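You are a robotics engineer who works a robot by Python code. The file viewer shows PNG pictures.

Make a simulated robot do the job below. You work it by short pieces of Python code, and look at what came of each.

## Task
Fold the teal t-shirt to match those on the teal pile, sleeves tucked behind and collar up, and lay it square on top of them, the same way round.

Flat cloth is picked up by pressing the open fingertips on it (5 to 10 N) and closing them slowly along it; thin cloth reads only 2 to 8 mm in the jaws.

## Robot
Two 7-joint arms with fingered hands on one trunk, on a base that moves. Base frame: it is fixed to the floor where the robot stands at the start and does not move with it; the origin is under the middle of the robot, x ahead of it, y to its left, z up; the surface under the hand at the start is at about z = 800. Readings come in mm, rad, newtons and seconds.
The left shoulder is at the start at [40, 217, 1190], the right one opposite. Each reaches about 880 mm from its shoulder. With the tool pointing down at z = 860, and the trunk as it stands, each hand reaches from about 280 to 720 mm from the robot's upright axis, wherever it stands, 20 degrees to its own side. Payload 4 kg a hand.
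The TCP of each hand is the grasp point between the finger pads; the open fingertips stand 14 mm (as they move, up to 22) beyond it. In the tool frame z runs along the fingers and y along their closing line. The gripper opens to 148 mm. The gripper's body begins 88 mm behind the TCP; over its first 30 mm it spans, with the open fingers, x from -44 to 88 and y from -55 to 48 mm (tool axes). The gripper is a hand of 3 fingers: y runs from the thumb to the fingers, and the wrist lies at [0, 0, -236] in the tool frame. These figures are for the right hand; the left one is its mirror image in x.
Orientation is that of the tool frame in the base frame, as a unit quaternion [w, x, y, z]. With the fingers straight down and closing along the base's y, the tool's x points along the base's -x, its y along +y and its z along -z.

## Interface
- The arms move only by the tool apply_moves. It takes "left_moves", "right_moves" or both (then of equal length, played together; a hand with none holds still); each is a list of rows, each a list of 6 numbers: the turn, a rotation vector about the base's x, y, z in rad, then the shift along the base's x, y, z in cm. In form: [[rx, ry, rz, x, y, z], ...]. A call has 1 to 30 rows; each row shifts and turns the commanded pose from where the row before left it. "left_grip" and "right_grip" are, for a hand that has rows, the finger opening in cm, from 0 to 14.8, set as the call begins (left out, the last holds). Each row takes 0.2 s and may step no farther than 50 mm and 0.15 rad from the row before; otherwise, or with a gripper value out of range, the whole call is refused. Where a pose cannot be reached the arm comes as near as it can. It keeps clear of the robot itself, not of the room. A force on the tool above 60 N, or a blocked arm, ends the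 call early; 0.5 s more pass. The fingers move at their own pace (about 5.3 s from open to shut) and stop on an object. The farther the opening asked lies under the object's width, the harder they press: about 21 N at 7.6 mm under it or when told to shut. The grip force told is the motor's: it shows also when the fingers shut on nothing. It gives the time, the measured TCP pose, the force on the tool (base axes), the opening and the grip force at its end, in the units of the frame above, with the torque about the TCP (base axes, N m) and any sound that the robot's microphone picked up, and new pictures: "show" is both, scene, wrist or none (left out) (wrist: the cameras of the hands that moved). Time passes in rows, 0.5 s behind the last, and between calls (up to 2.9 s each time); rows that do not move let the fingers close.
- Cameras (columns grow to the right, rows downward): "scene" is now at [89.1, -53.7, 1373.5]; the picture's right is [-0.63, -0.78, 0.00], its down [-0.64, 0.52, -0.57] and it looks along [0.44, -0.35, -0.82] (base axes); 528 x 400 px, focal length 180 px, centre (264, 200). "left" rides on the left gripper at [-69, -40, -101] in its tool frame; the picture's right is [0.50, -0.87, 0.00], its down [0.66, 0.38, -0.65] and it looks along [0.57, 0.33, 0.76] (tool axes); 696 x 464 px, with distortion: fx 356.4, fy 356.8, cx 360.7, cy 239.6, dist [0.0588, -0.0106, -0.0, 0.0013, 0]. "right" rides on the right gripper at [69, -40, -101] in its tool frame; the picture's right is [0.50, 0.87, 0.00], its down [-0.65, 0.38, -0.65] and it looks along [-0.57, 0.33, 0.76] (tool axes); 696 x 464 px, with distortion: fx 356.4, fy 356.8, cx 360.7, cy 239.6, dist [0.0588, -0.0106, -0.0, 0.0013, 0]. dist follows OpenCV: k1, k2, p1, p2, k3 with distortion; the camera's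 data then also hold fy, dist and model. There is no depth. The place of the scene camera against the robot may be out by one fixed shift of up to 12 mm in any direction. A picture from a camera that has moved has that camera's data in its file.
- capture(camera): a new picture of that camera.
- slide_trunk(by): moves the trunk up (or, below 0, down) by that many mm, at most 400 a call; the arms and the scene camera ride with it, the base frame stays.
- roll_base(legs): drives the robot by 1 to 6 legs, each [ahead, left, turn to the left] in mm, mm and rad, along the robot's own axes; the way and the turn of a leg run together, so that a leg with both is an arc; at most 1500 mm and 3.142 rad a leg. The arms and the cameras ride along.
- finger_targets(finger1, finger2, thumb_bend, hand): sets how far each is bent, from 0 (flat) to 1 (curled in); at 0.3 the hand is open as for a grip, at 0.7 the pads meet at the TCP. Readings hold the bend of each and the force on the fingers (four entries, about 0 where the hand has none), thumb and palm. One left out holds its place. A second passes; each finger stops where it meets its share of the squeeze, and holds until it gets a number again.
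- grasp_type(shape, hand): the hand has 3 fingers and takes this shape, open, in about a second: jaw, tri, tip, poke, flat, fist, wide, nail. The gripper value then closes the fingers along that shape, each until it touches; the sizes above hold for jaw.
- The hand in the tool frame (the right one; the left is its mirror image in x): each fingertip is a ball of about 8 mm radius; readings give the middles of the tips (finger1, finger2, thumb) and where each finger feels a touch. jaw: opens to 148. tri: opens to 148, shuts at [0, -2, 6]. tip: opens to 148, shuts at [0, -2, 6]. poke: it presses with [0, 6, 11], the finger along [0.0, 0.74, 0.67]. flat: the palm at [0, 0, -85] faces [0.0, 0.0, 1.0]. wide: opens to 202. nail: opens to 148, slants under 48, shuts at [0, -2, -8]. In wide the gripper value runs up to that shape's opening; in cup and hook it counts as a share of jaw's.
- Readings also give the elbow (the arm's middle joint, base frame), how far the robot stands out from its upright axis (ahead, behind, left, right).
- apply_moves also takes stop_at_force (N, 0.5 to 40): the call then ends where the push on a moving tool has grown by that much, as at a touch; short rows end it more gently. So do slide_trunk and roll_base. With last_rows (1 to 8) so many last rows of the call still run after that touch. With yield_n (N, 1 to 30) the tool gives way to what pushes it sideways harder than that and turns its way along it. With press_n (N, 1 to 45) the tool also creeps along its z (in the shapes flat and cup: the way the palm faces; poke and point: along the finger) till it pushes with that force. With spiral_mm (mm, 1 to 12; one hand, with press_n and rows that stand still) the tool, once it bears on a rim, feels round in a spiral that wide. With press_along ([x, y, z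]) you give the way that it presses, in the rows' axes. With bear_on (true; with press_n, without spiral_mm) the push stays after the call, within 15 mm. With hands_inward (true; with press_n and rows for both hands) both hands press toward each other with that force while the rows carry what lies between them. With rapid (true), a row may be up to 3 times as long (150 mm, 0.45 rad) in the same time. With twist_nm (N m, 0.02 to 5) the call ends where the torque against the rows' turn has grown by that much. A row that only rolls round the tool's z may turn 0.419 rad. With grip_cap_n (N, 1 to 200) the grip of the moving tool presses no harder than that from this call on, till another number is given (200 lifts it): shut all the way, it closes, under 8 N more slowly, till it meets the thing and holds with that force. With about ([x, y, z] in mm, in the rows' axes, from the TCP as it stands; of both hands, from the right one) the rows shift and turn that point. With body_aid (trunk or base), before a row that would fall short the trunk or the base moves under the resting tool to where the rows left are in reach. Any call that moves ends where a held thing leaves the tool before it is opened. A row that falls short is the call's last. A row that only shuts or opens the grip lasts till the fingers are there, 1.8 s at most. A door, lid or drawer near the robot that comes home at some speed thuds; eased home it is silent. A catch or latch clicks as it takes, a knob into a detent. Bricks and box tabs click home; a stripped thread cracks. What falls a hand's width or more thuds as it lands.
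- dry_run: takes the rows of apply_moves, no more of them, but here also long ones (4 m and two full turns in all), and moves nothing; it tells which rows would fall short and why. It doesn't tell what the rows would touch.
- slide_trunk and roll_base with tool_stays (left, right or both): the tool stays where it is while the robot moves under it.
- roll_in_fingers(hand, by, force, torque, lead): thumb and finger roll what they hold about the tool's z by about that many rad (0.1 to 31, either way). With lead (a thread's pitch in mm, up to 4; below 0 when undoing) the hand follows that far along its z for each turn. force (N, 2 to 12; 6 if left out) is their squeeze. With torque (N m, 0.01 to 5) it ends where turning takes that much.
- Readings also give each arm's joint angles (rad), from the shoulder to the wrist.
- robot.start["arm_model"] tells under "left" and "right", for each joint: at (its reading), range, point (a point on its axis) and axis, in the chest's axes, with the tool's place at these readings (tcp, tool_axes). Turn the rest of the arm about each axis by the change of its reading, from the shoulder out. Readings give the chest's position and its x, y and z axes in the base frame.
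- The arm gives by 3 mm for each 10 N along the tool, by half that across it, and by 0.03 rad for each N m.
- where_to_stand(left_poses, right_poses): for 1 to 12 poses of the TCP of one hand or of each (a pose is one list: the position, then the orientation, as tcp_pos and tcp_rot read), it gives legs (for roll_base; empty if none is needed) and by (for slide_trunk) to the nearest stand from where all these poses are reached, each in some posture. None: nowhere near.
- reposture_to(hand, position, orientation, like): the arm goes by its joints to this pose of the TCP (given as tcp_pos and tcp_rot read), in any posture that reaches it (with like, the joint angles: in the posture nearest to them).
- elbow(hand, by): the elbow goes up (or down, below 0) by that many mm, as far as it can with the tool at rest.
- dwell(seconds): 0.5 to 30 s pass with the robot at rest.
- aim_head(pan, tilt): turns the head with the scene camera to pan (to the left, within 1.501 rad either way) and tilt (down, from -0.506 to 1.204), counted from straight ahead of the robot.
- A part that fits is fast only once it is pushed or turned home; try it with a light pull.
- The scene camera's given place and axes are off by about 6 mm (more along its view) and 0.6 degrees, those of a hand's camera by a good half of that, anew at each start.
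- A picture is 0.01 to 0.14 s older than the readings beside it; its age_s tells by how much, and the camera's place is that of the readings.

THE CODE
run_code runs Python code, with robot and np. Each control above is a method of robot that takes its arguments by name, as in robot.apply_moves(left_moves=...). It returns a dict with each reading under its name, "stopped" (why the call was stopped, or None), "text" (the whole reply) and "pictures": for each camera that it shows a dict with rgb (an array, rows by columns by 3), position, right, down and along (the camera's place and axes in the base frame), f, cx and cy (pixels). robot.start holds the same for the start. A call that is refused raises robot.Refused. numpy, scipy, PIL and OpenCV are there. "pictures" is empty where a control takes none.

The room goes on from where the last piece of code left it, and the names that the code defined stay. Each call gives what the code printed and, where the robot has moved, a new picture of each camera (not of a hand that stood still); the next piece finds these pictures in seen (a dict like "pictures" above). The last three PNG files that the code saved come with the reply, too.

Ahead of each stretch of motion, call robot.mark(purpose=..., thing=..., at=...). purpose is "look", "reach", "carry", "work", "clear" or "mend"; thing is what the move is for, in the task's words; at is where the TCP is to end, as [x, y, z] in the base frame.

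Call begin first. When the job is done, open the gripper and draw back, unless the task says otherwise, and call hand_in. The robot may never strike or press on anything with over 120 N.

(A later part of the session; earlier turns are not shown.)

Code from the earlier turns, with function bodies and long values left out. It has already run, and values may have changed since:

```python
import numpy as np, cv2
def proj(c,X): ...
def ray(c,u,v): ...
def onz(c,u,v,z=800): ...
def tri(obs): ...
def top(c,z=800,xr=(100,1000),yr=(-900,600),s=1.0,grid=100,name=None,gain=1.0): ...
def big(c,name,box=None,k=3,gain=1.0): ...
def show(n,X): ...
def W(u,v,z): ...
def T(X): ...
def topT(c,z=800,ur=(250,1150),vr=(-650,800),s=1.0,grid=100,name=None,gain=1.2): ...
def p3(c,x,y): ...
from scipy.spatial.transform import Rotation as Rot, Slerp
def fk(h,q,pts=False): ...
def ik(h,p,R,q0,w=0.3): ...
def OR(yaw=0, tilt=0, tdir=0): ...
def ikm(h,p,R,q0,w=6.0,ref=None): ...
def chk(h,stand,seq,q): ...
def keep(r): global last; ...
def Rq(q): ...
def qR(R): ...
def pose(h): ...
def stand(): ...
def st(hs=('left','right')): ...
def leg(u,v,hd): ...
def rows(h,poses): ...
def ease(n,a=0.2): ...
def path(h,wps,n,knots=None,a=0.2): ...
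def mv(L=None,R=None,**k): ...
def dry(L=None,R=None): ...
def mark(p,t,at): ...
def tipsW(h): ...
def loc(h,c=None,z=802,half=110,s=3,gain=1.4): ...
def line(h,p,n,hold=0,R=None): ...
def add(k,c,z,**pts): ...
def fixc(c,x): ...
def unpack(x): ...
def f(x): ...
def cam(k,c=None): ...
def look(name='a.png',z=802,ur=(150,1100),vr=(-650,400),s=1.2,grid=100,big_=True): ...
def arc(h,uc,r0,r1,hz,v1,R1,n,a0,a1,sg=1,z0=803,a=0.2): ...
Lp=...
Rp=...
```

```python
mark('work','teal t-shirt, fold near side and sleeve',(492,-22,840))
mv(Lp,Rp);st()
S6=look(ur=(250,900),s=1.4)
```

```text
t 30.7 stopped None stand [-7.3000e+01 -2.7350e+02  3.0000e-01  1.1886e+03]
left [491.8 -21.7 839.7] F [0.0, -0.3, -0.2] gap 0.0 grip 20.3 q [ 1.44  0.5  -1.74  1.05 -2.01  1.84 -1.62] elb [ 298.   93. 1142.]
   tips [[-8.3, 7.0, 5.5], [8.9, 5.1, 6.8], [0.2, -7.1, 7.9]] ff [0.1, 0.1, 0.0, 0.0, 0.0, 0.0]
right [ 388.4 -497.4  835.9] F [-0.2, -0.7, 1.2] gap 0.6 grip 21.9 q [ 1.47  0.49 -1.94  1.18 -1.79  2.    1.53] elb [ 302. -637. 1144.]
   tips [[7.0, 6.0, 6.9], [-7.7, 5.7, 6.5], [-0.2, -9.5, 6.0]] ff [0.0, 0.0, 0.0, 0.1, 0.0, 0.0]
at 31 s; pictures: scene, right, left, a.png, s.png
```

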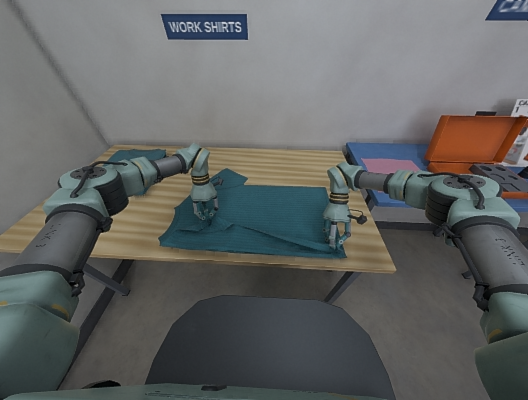

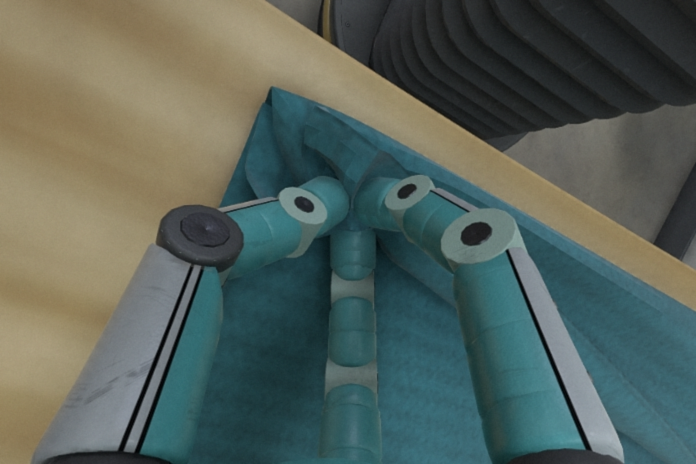

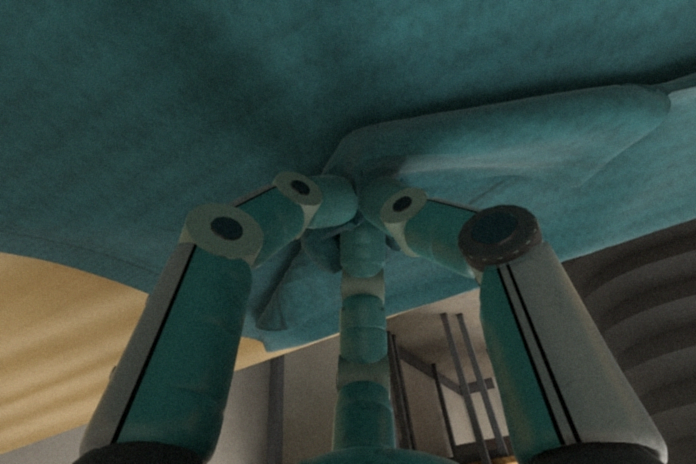

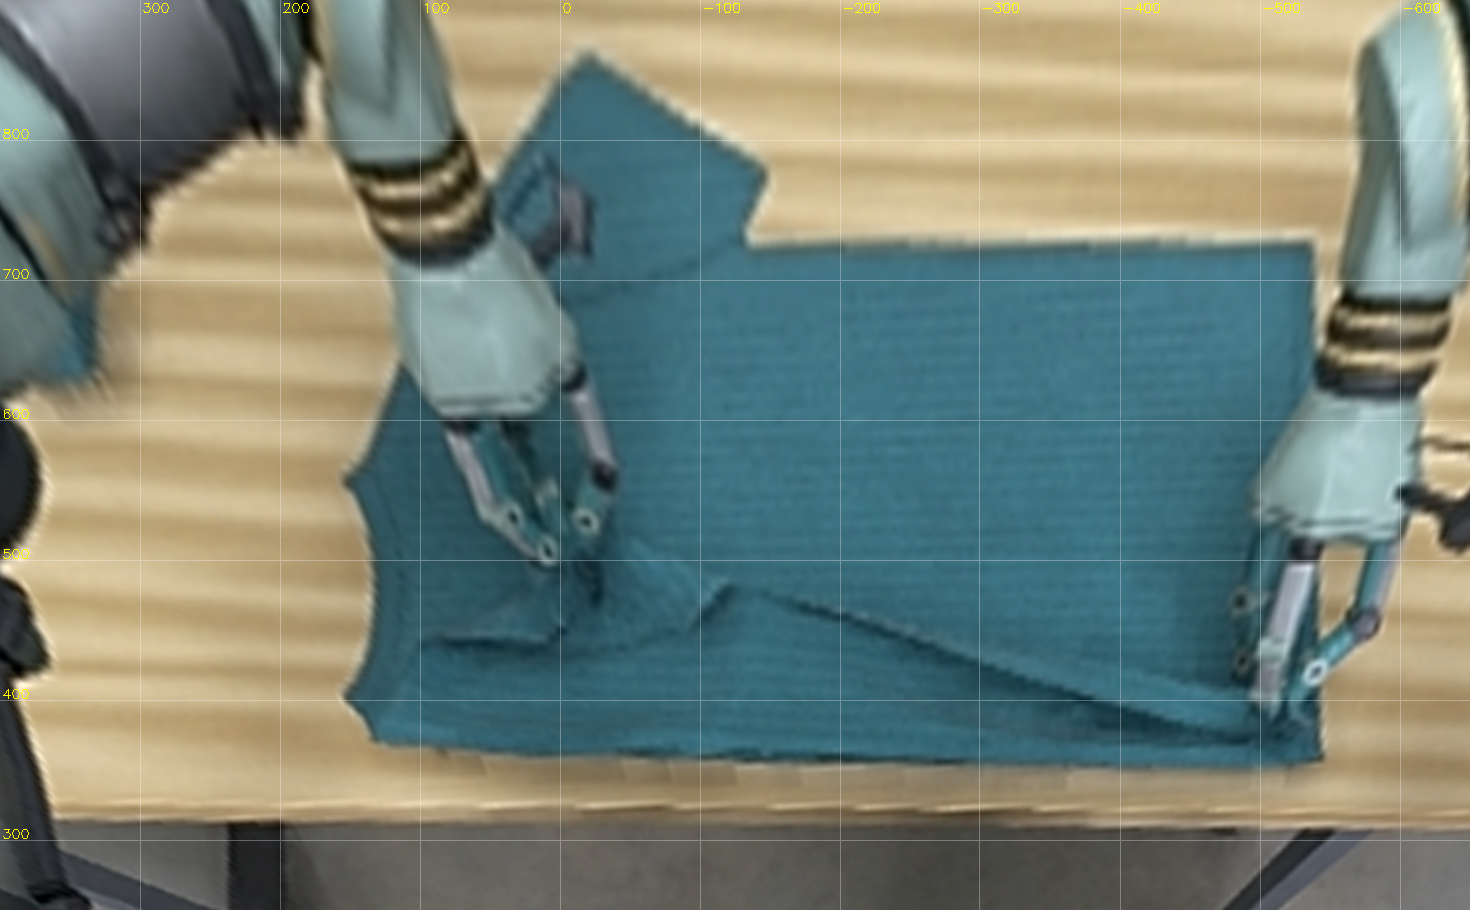

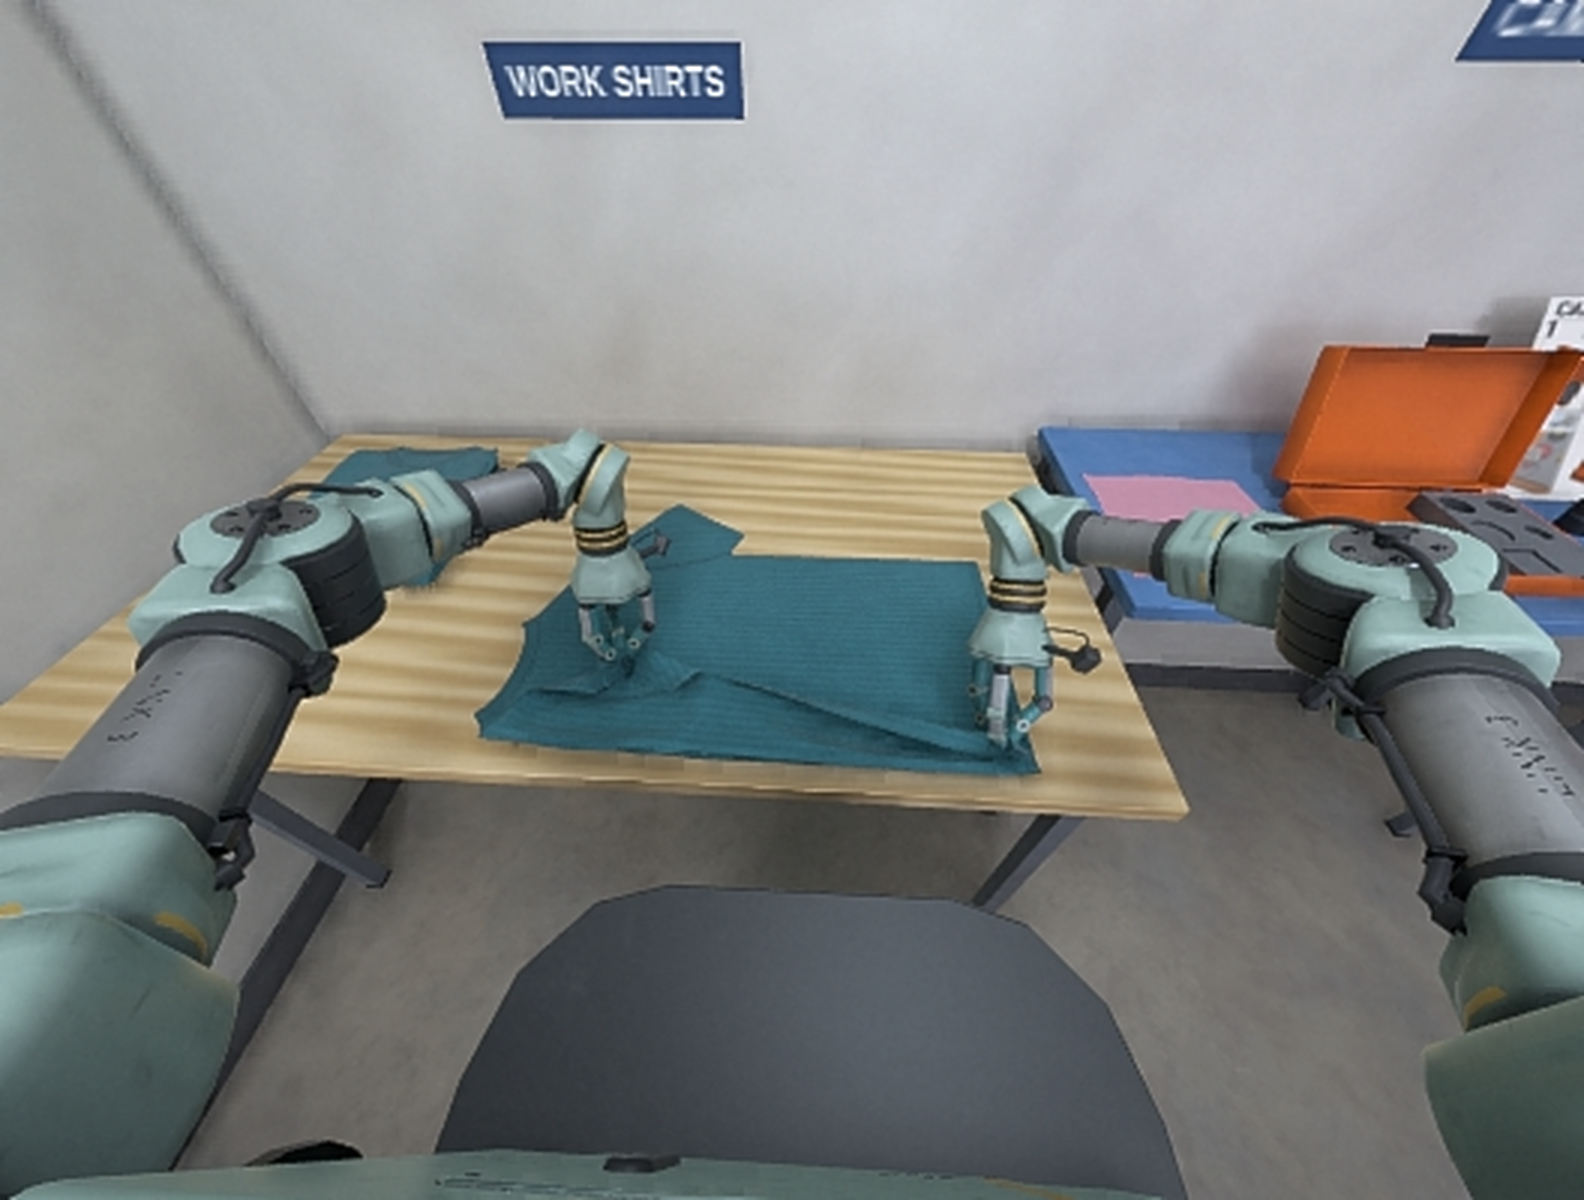

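```python
cs,cl,cr=cam('scene',S6),cam('left'),cam('right')
for n,o in dict(hem=[p3(cs,1040,772),(cr,272,87)],sh=[p3(cs,481,738),(cl,268,351)],neck=[p3(cs,475,716),(cl,243,336)],slv=[p3(cs,700,674),(cl,668,100)]).items():
    X,e=tri(o);print(n,np.round(T(X),1),e)
topT(cr,z=805,ur=(280,560),vr=(-600,-150),s=3,grid=50,name='a.png',gain=1.6);
big(cl,'b.png',k=2,gain=2.0);big(cr,'c.png',k=2,gain=1.7)
```

```text
hem [ 353.9 -541.7  809.2] [array([0.2, 0.1]), array([1.2, 1.8])]
sh [367.1 128.6 809.4] [array([-0.6, -0.5]), array([ 2.8, -2.6])]
neck [391.9 140.8 807.5] [array([1.4, 1.1]), array([-6.5,  6.2])]
slv [ 465.  -127.7  821.2] [array([ 0.1, -0.1]), array([-1.7,  1.1])]
at 31 s; pictures: a.png, b.png, c.png
```

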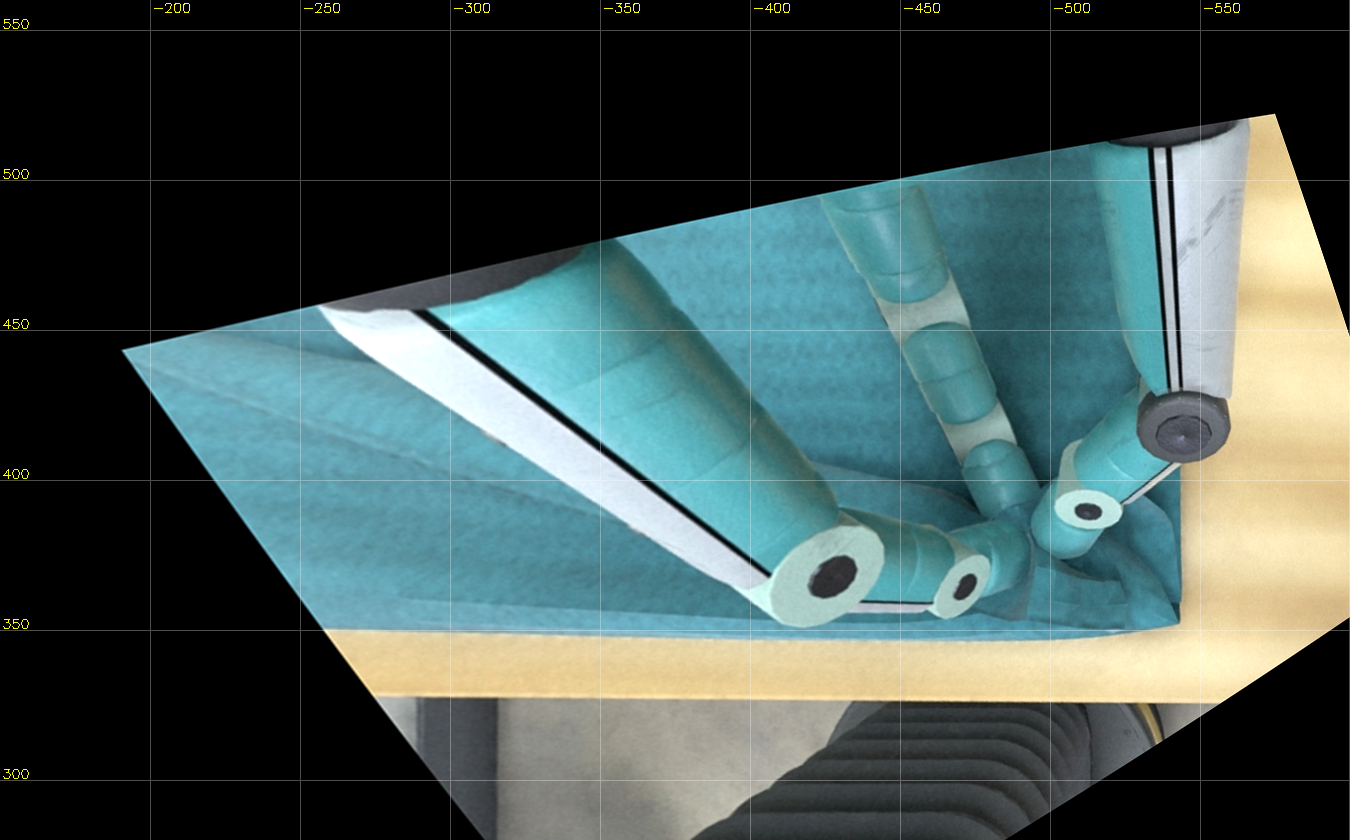

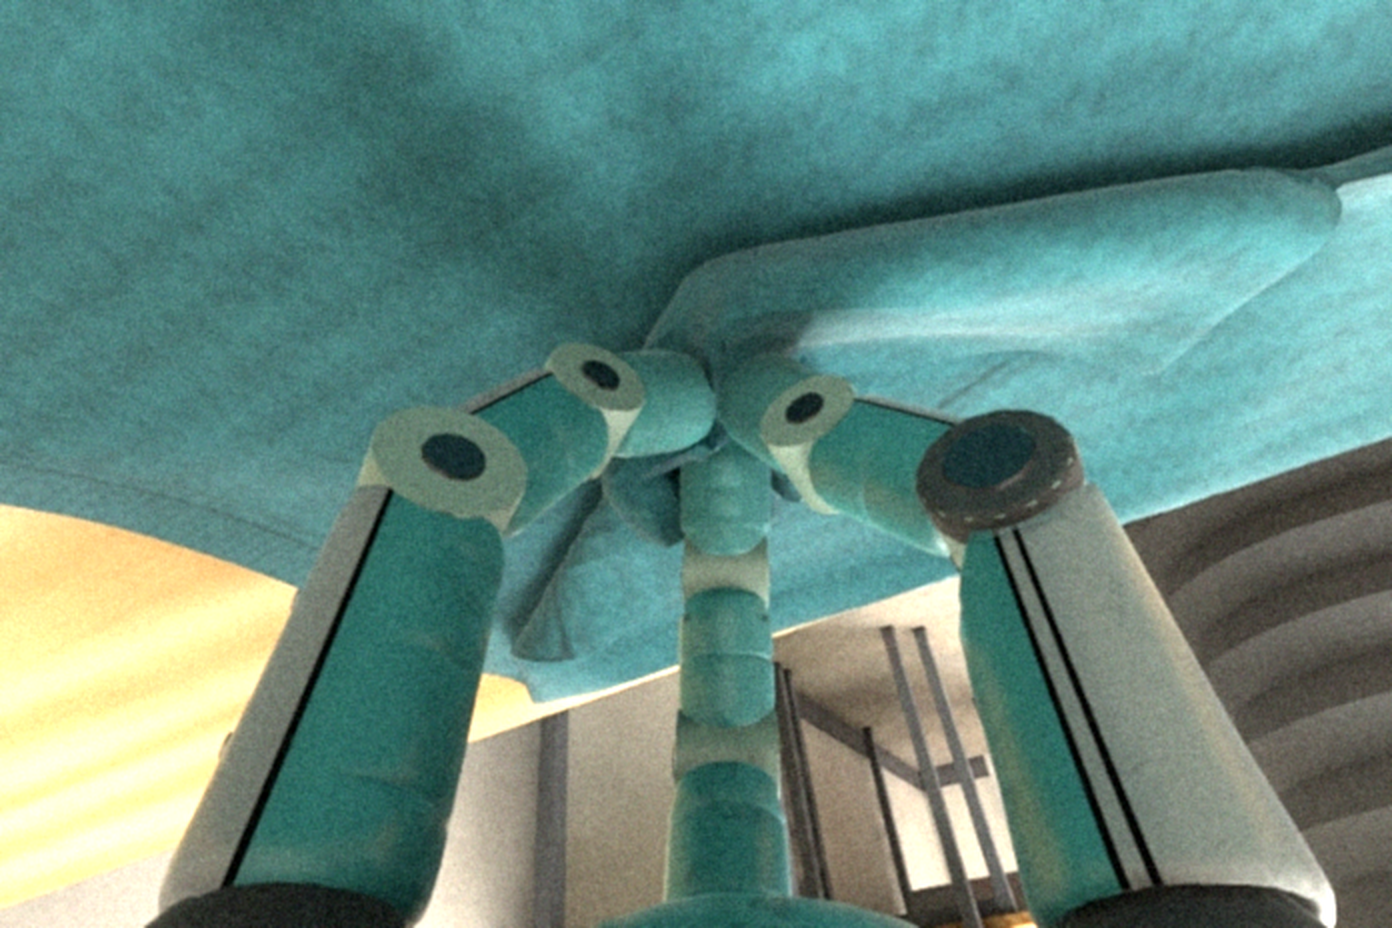

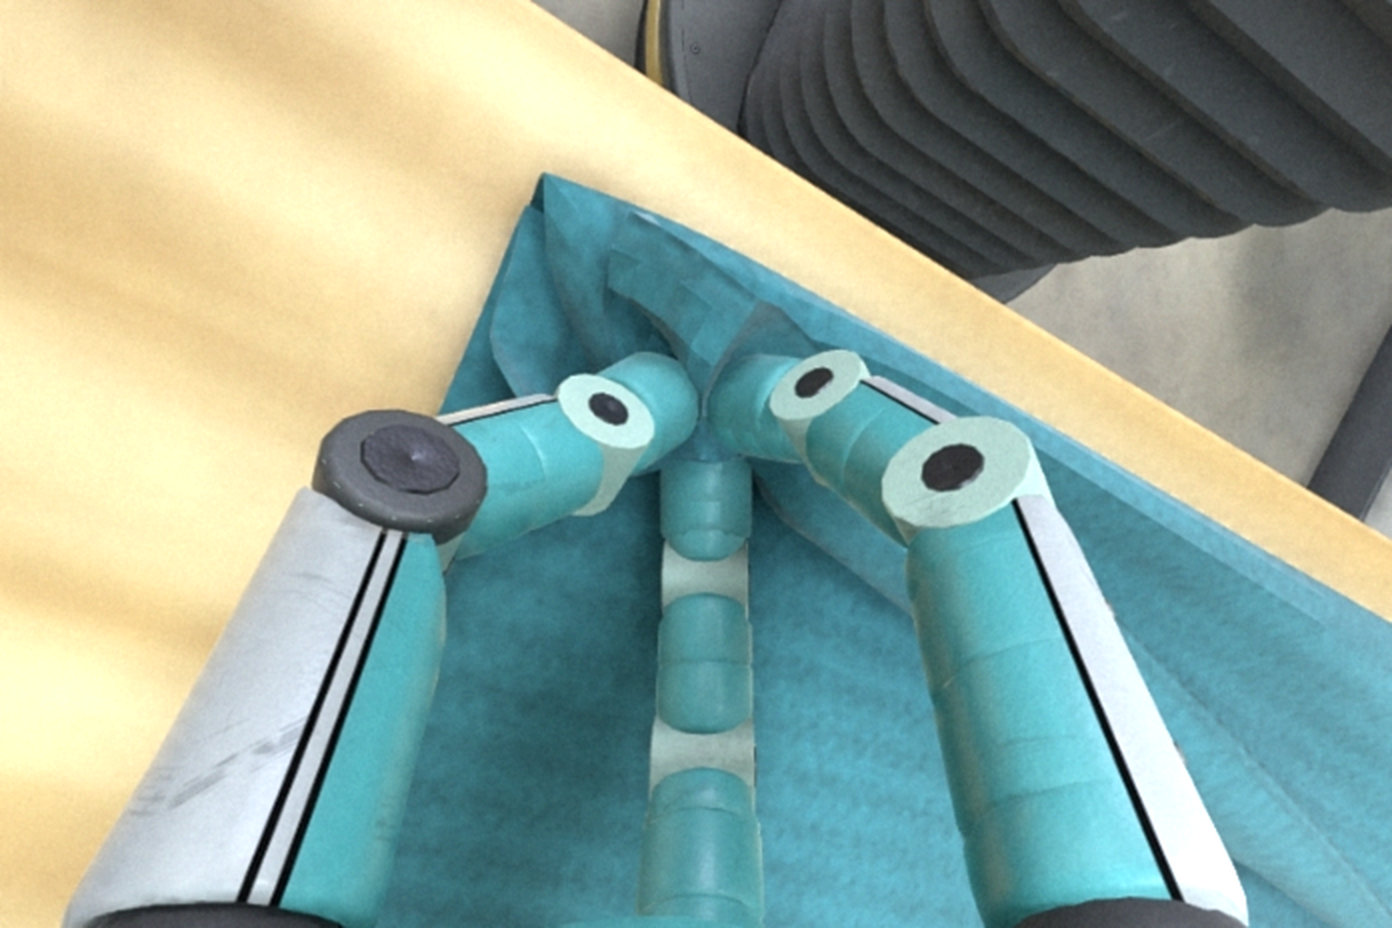

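```python
kn=[0,1.5,2.5,3.1,3.9,4.7,5.2]
Lp=path('left',[((440,-22,935),OR(0,20,180)),((372,-22,958),None),((368,-22,942),None),((408,-22,903),OR(0,24,180)),((440,-22,862),None),((450,-22,838),OR(0,25,180))],20,knots=kn)
Rp=path('right',[((368,-497,862),None),((347,-497,869),None),((346,-497,864),None),((360,-497,854),None),((373,-497,843),None),((379,-497,836),OR(0,40,180))],20,knots=kn)
d=robot.dry_run(left_moves=rows('left',Lp),right_moves=rows('right',Rp))['text'];print(d)
if d.startswith('every'):
    mark('mend','teal t-shirt, near fold line',(450,-22,838))
    mv(Lp,Rp);st()
    S7=look(ur=(250,900),s=1.4,big_=False)
```

```text
every row is in reach
left fingertips at the last pose, as now bent (base frame): [[431.0, -144.0, 829.0], [415.0, -141.0, 835.0], [420.0, -155.0, 832.0]]
right fingertips at the last pose, as now bent (base frame): [[214.0, -576.0, 835.0], [226.0, -579.0, 826.0], [215.0, -591.0, 831.0]]
t 35.7 stopped None stand [-7.3000e+01 -2.7350e+02  3.0000e-01  1.1907e+03]
left [450.3 -22.7 837.7] F [0.8, -0.4, -0.5] gap 0.0 grip 20.9 q [ 1.44  0.48 -1.81  1.01 -1.95  1.99 -1.72] elb [ 300.   87. 1140.]
   tips [[-8.3, 7.0, 5.5], [8.8, 5.9, 7.5], [0.2, -7.1, 7.9]] ff [0.0, 0.0, 0.1, 0.0, 0.1, 0.0]
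right [ 378.8 -496.9  836. ] F [-0.4, -1.3, 1.2] gap 0.6 grip 20.4 q [ 1.45  0.46 -1.98  1.1  -1.76  2.08  1.44] elb [ 306. -626. 1140.]
   tips [[7.0, 6.0, 6.9], [-7.7, 5.7, 6.5], [-0.2, -9.5, 6.0]] ff [0.0, 0.1, 0.0, 0.0, 0.1, 0.0]
at 36 s; pictures: scene, right, left, a.png
```

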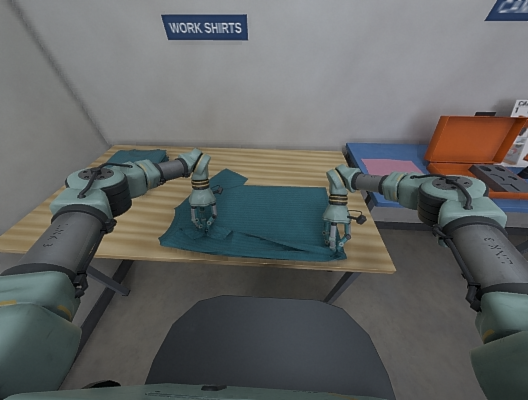

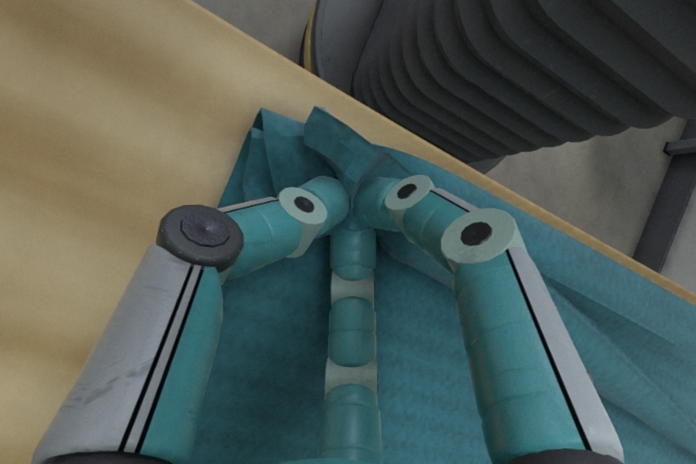

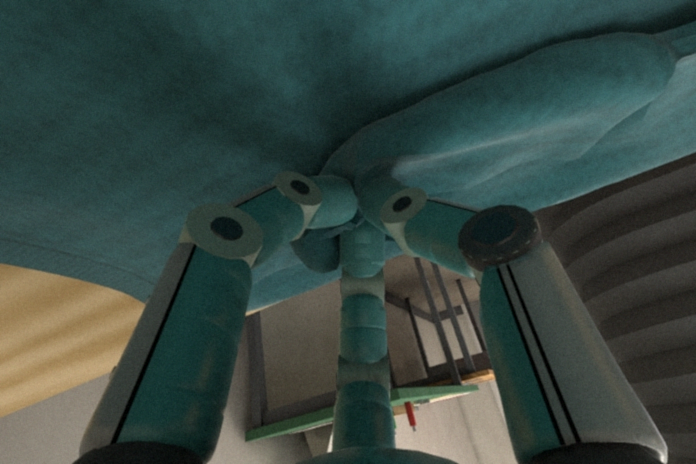

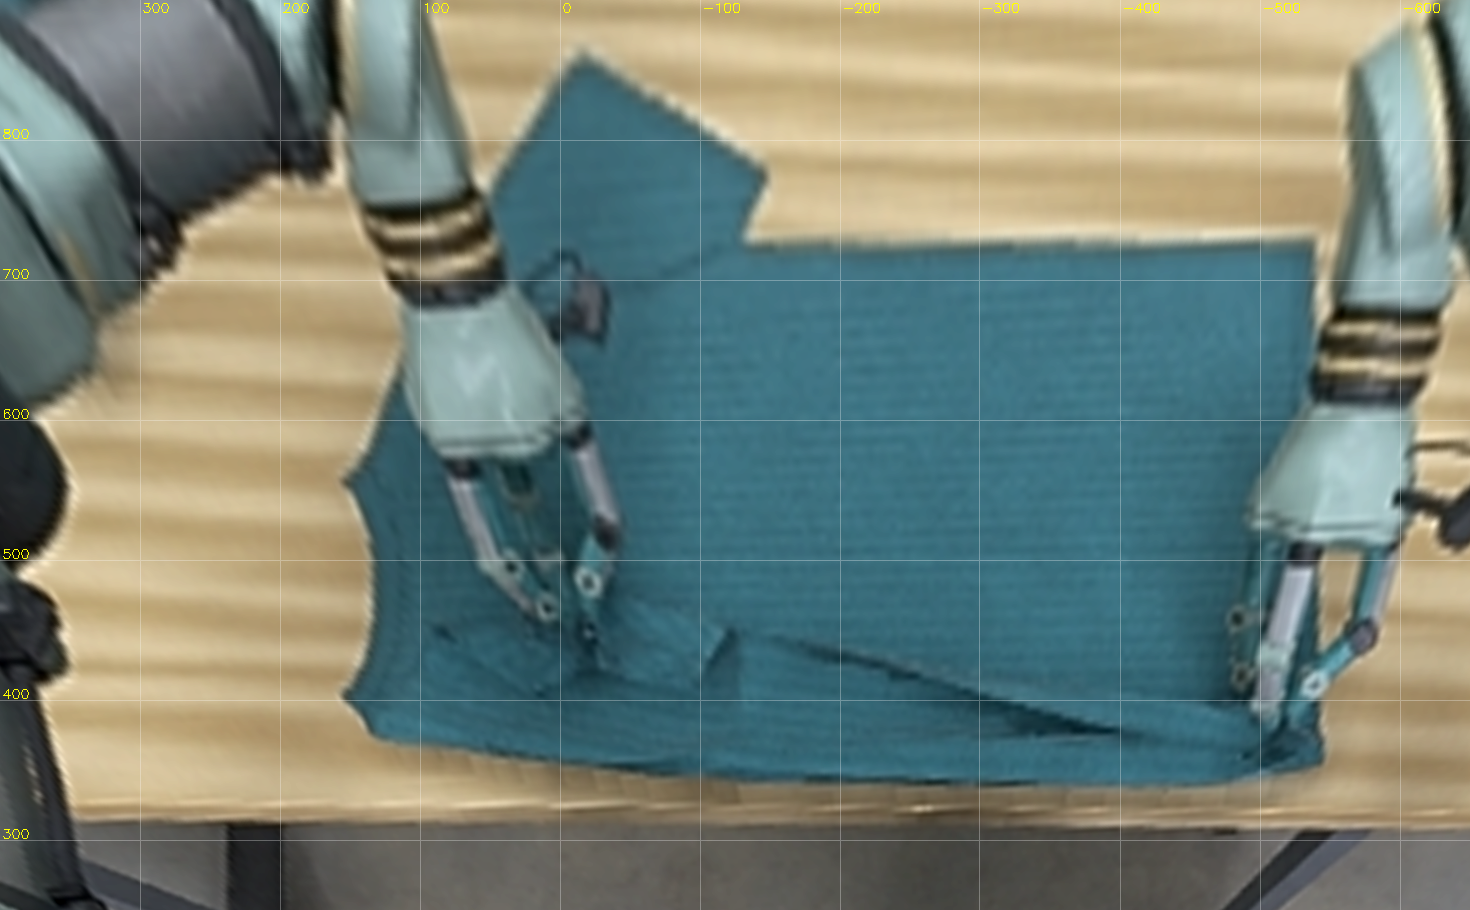

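```python
mark('clear','teal t-shirt, near side',(455,-22,842))
mv(L=line('left',(455,-22,842),6),R=line('right',(384,-497,840),6),left_grip=3.6,right_grip=3.6);st()
S8=look(ur=(250,900),s=1.4,big_=False)
```

```text
t 38.1 stopped None stand [-7.3000e+01 -2.7350e+02  3.0000e-01  1.1907e+03]
left [454.2 -22.  841.9] F [1.4, -0.1, -0.6] gap 35.5 grip 0.1 q [ 1.45  0.47 -1.82  0.99 -1.94  2.   -1.74] elb [ 302.   84. 1143.]
   tips [[-21.9, 12.7, 6.3], [21.9, 13.3, 5.9], [-0.3, -25.2, 5.9]] ff [0.0, 0.0, 0.0, 0.0, 0.0, 0.0]
right [ 384.  -497.6  840.5] F [-0.8, -1.6, 0.9] gap 35.8 grip 0.0 q [ 1.46  0.45 -1.99  1.08 -1.76  2.1   1.42] elb [ 308. -622. 1143.]
   tips [[23.3, 12.4, 5.7], [-22.5, 12.8, 5.9], [-0.7, -26.3, 5.7]] ff [0.0, 0.1, 0.0, 0.0, 0.0, 0.0]
at 38 s; pictures: scene, right, left, a.png
```

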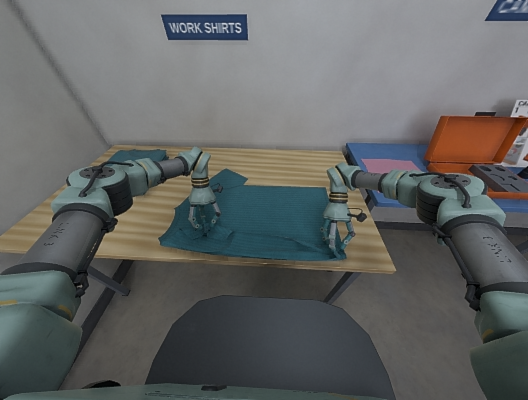

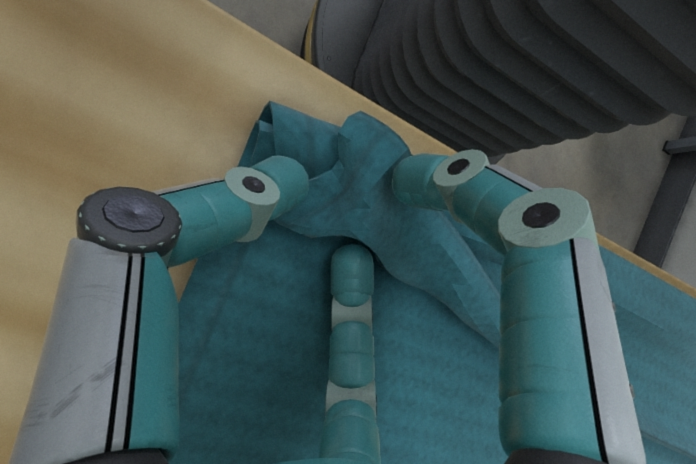

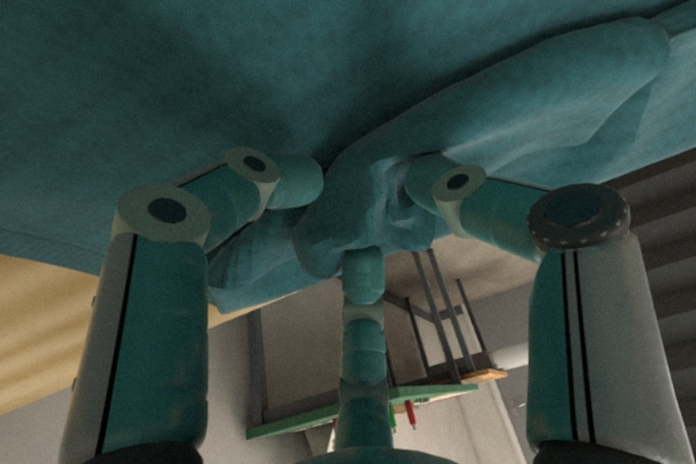

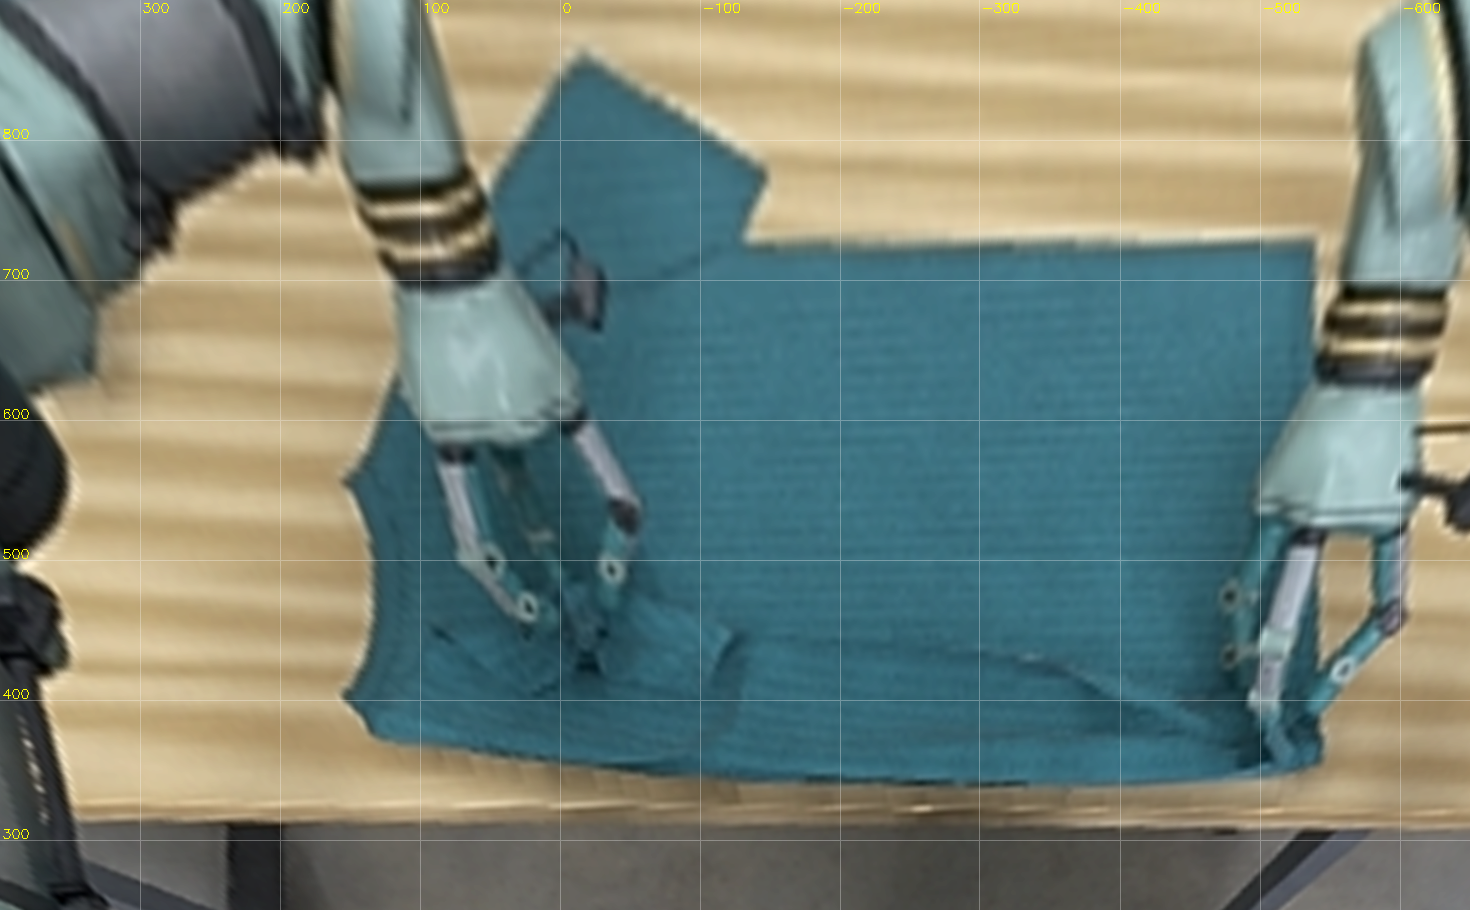

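```python
Lp=path('left',[((500,-24,836),OR(0,12,180)),((550,-26,834),OR(0,3,180)),((592,-26,848),OR())],12,knots=[0,1,2,3])
Rp=path('right',[((415,-500,834),OR(0,22,180)),((455,-504,830),OR(0,8,180)),((505,-504,846),OR())],12,knots=[0,1,2,3])
d=robot.dry_run(left_moves=rows('left',Lp),right_moves=rows('right',Rp))['text'];print(d)
if d.startswith('every'):
    mark('work','teal t-shirt, smooth near flap',(592,-26,848))
    mv(Lp,Rp);st()
    S9=look(ur=(250,900),s=1.4)
```

```text
every row is in reach
left fingertips at the last pose, as now bent (base frame): [[586.0, -186.0, 842.0], [543.0, -174.0, 842.0], [553.0, -217.0, 842.0]]
right fingertips at the last pose, as now bent (base frame): [[322.0, -607.0, 840.0], [365.0, -620.0, 840.0], [333.0, -651.0, 840.0]]
t 43.0 stopped None stand [-7.3000e+01 -2.7350e+02  3.0000e-01  1.1907e+03]
left [592.3 -25.5 848. ] F [0.2, 0.1, -0.1] gap 35.8 grip 0.1 q [ 1.44  0.32 -1.7   0.64 -2.01  1.64 -1.74] elb [ 319.   31. 1141.]
   tips [[-23.3, 13.1, 6.3], [21.9, 13.3, 5.9], [-0.3, -25.2, 5.9]] ff [0.0, 0.1, 0.0, 0.0, 0.0, 0.0]
right [ 505.  -504.3  845.7] F [0.2, 0.0, 0.0] gap 35.8 grip 0.1 q [ 1.48  0.6  -1.78  1.35 -2.04  1.56  1.88] elb [ 287. -670. 1158.]
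   tips [[23.3, 12.4, 5.7], [-22.5, 12.8, 5.9], [-0.7, -26.3, 5.7]] ff [0.0, 0.0, 0.0, 0.0, 0.1, 0.1]
at 43 s; pictures: scene, right, left, a.png, s.png
```

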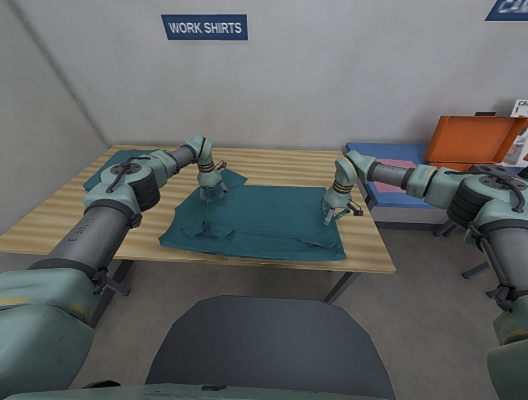

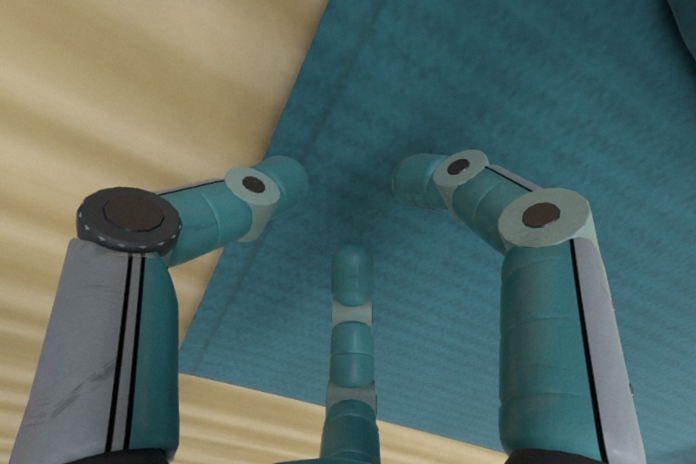

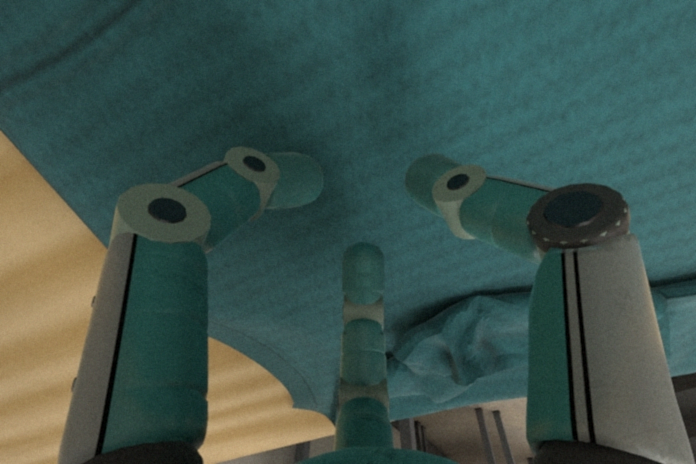

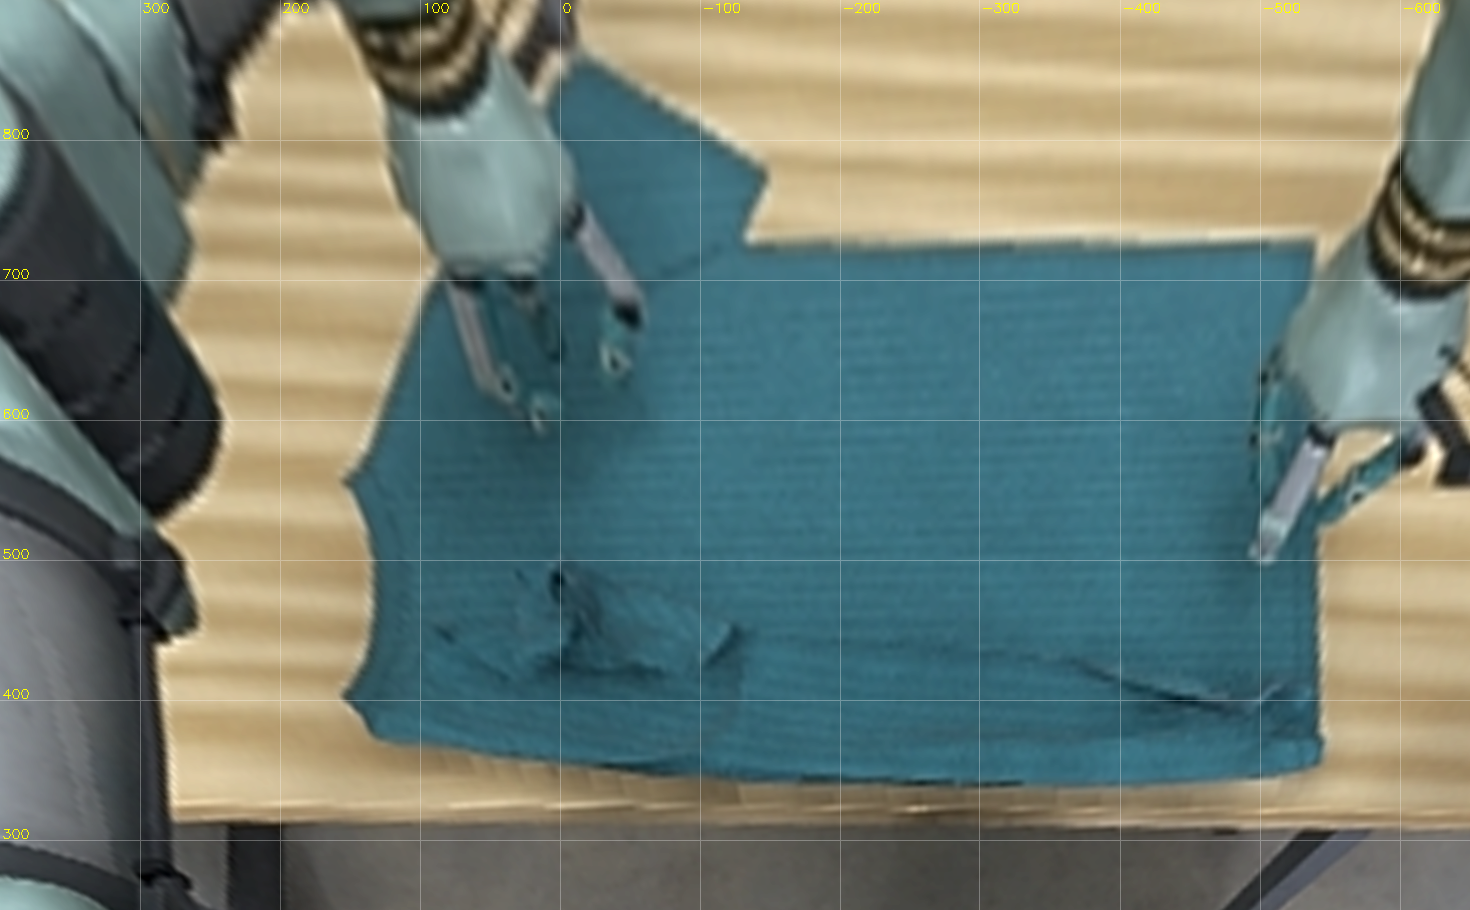

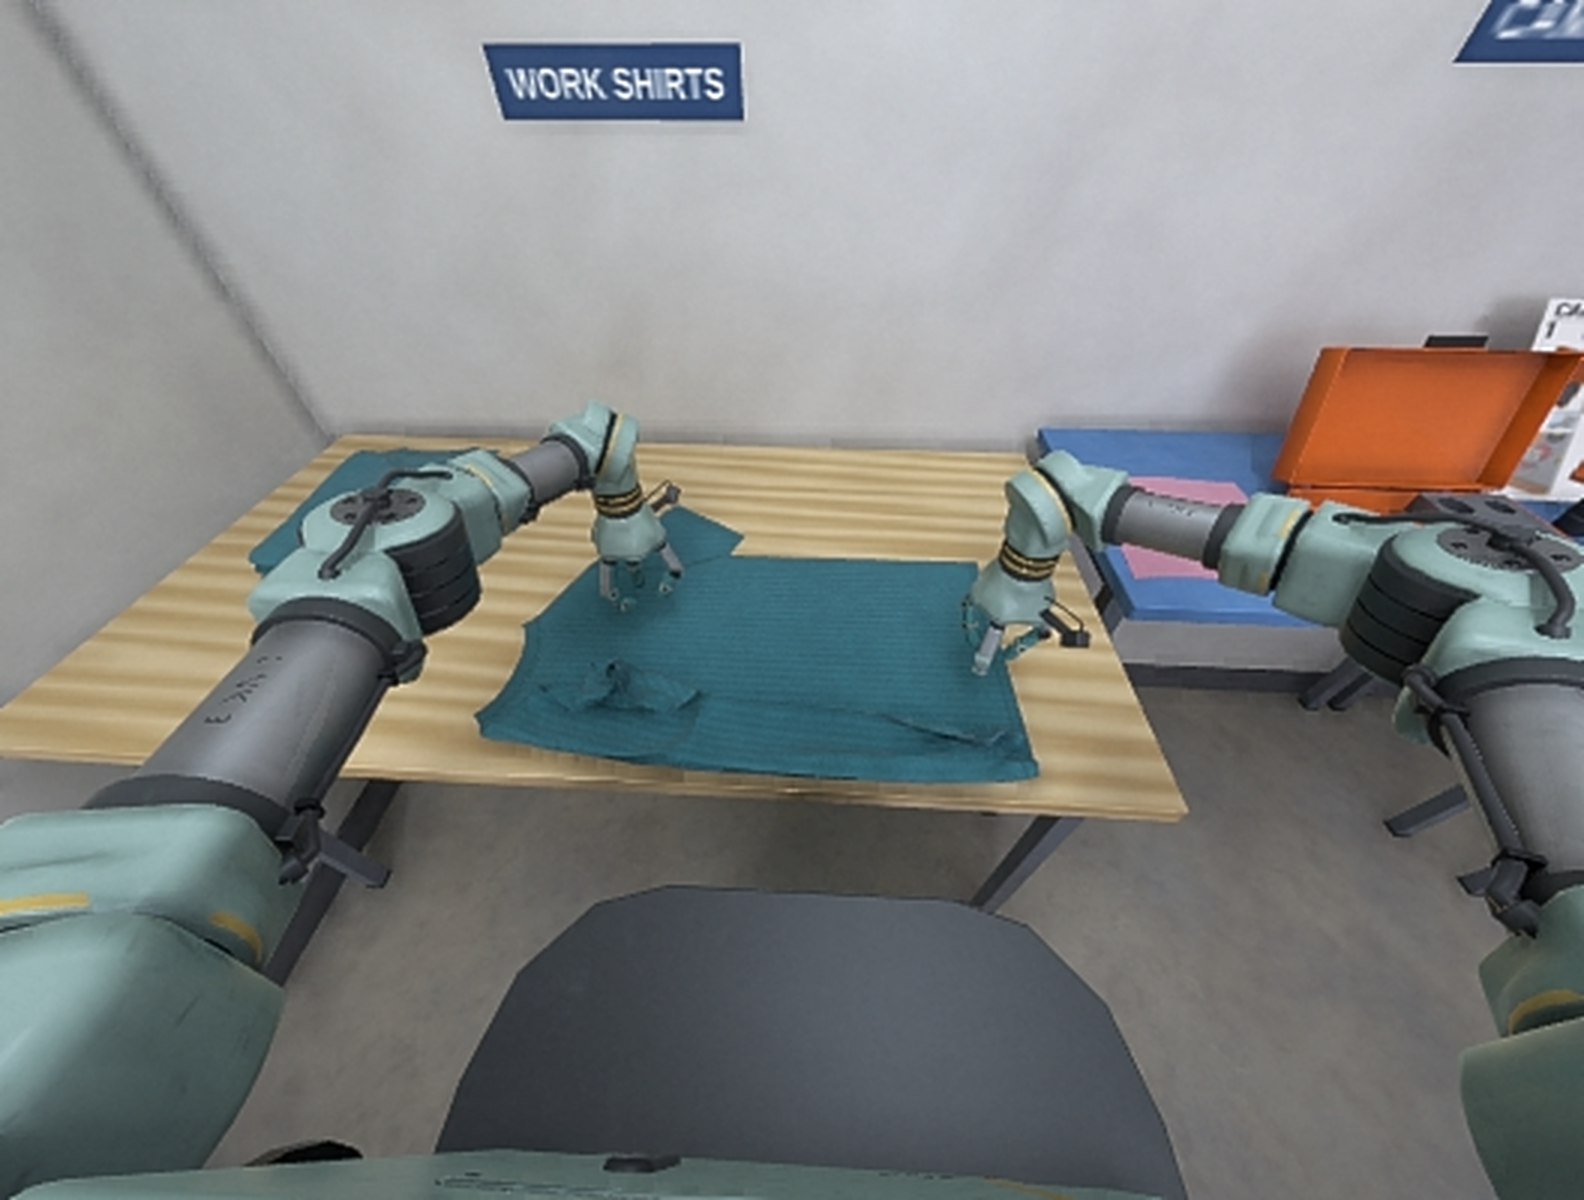

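```python
cs,cl,cr=cam('scene',S9),cam('left'),cam('right')
big(cl,'b.png',box=(330,250,696,464),k=4,gain=2.4)
big(cs,'c.png',box=(150,195,260,265),k=12,gain=1.8)
big(cs,'d.png',box=(270,215,360,270),k=12,gain=1.8)
```

```text
at 43 s; pictures: b.png, c.png, d.png
```

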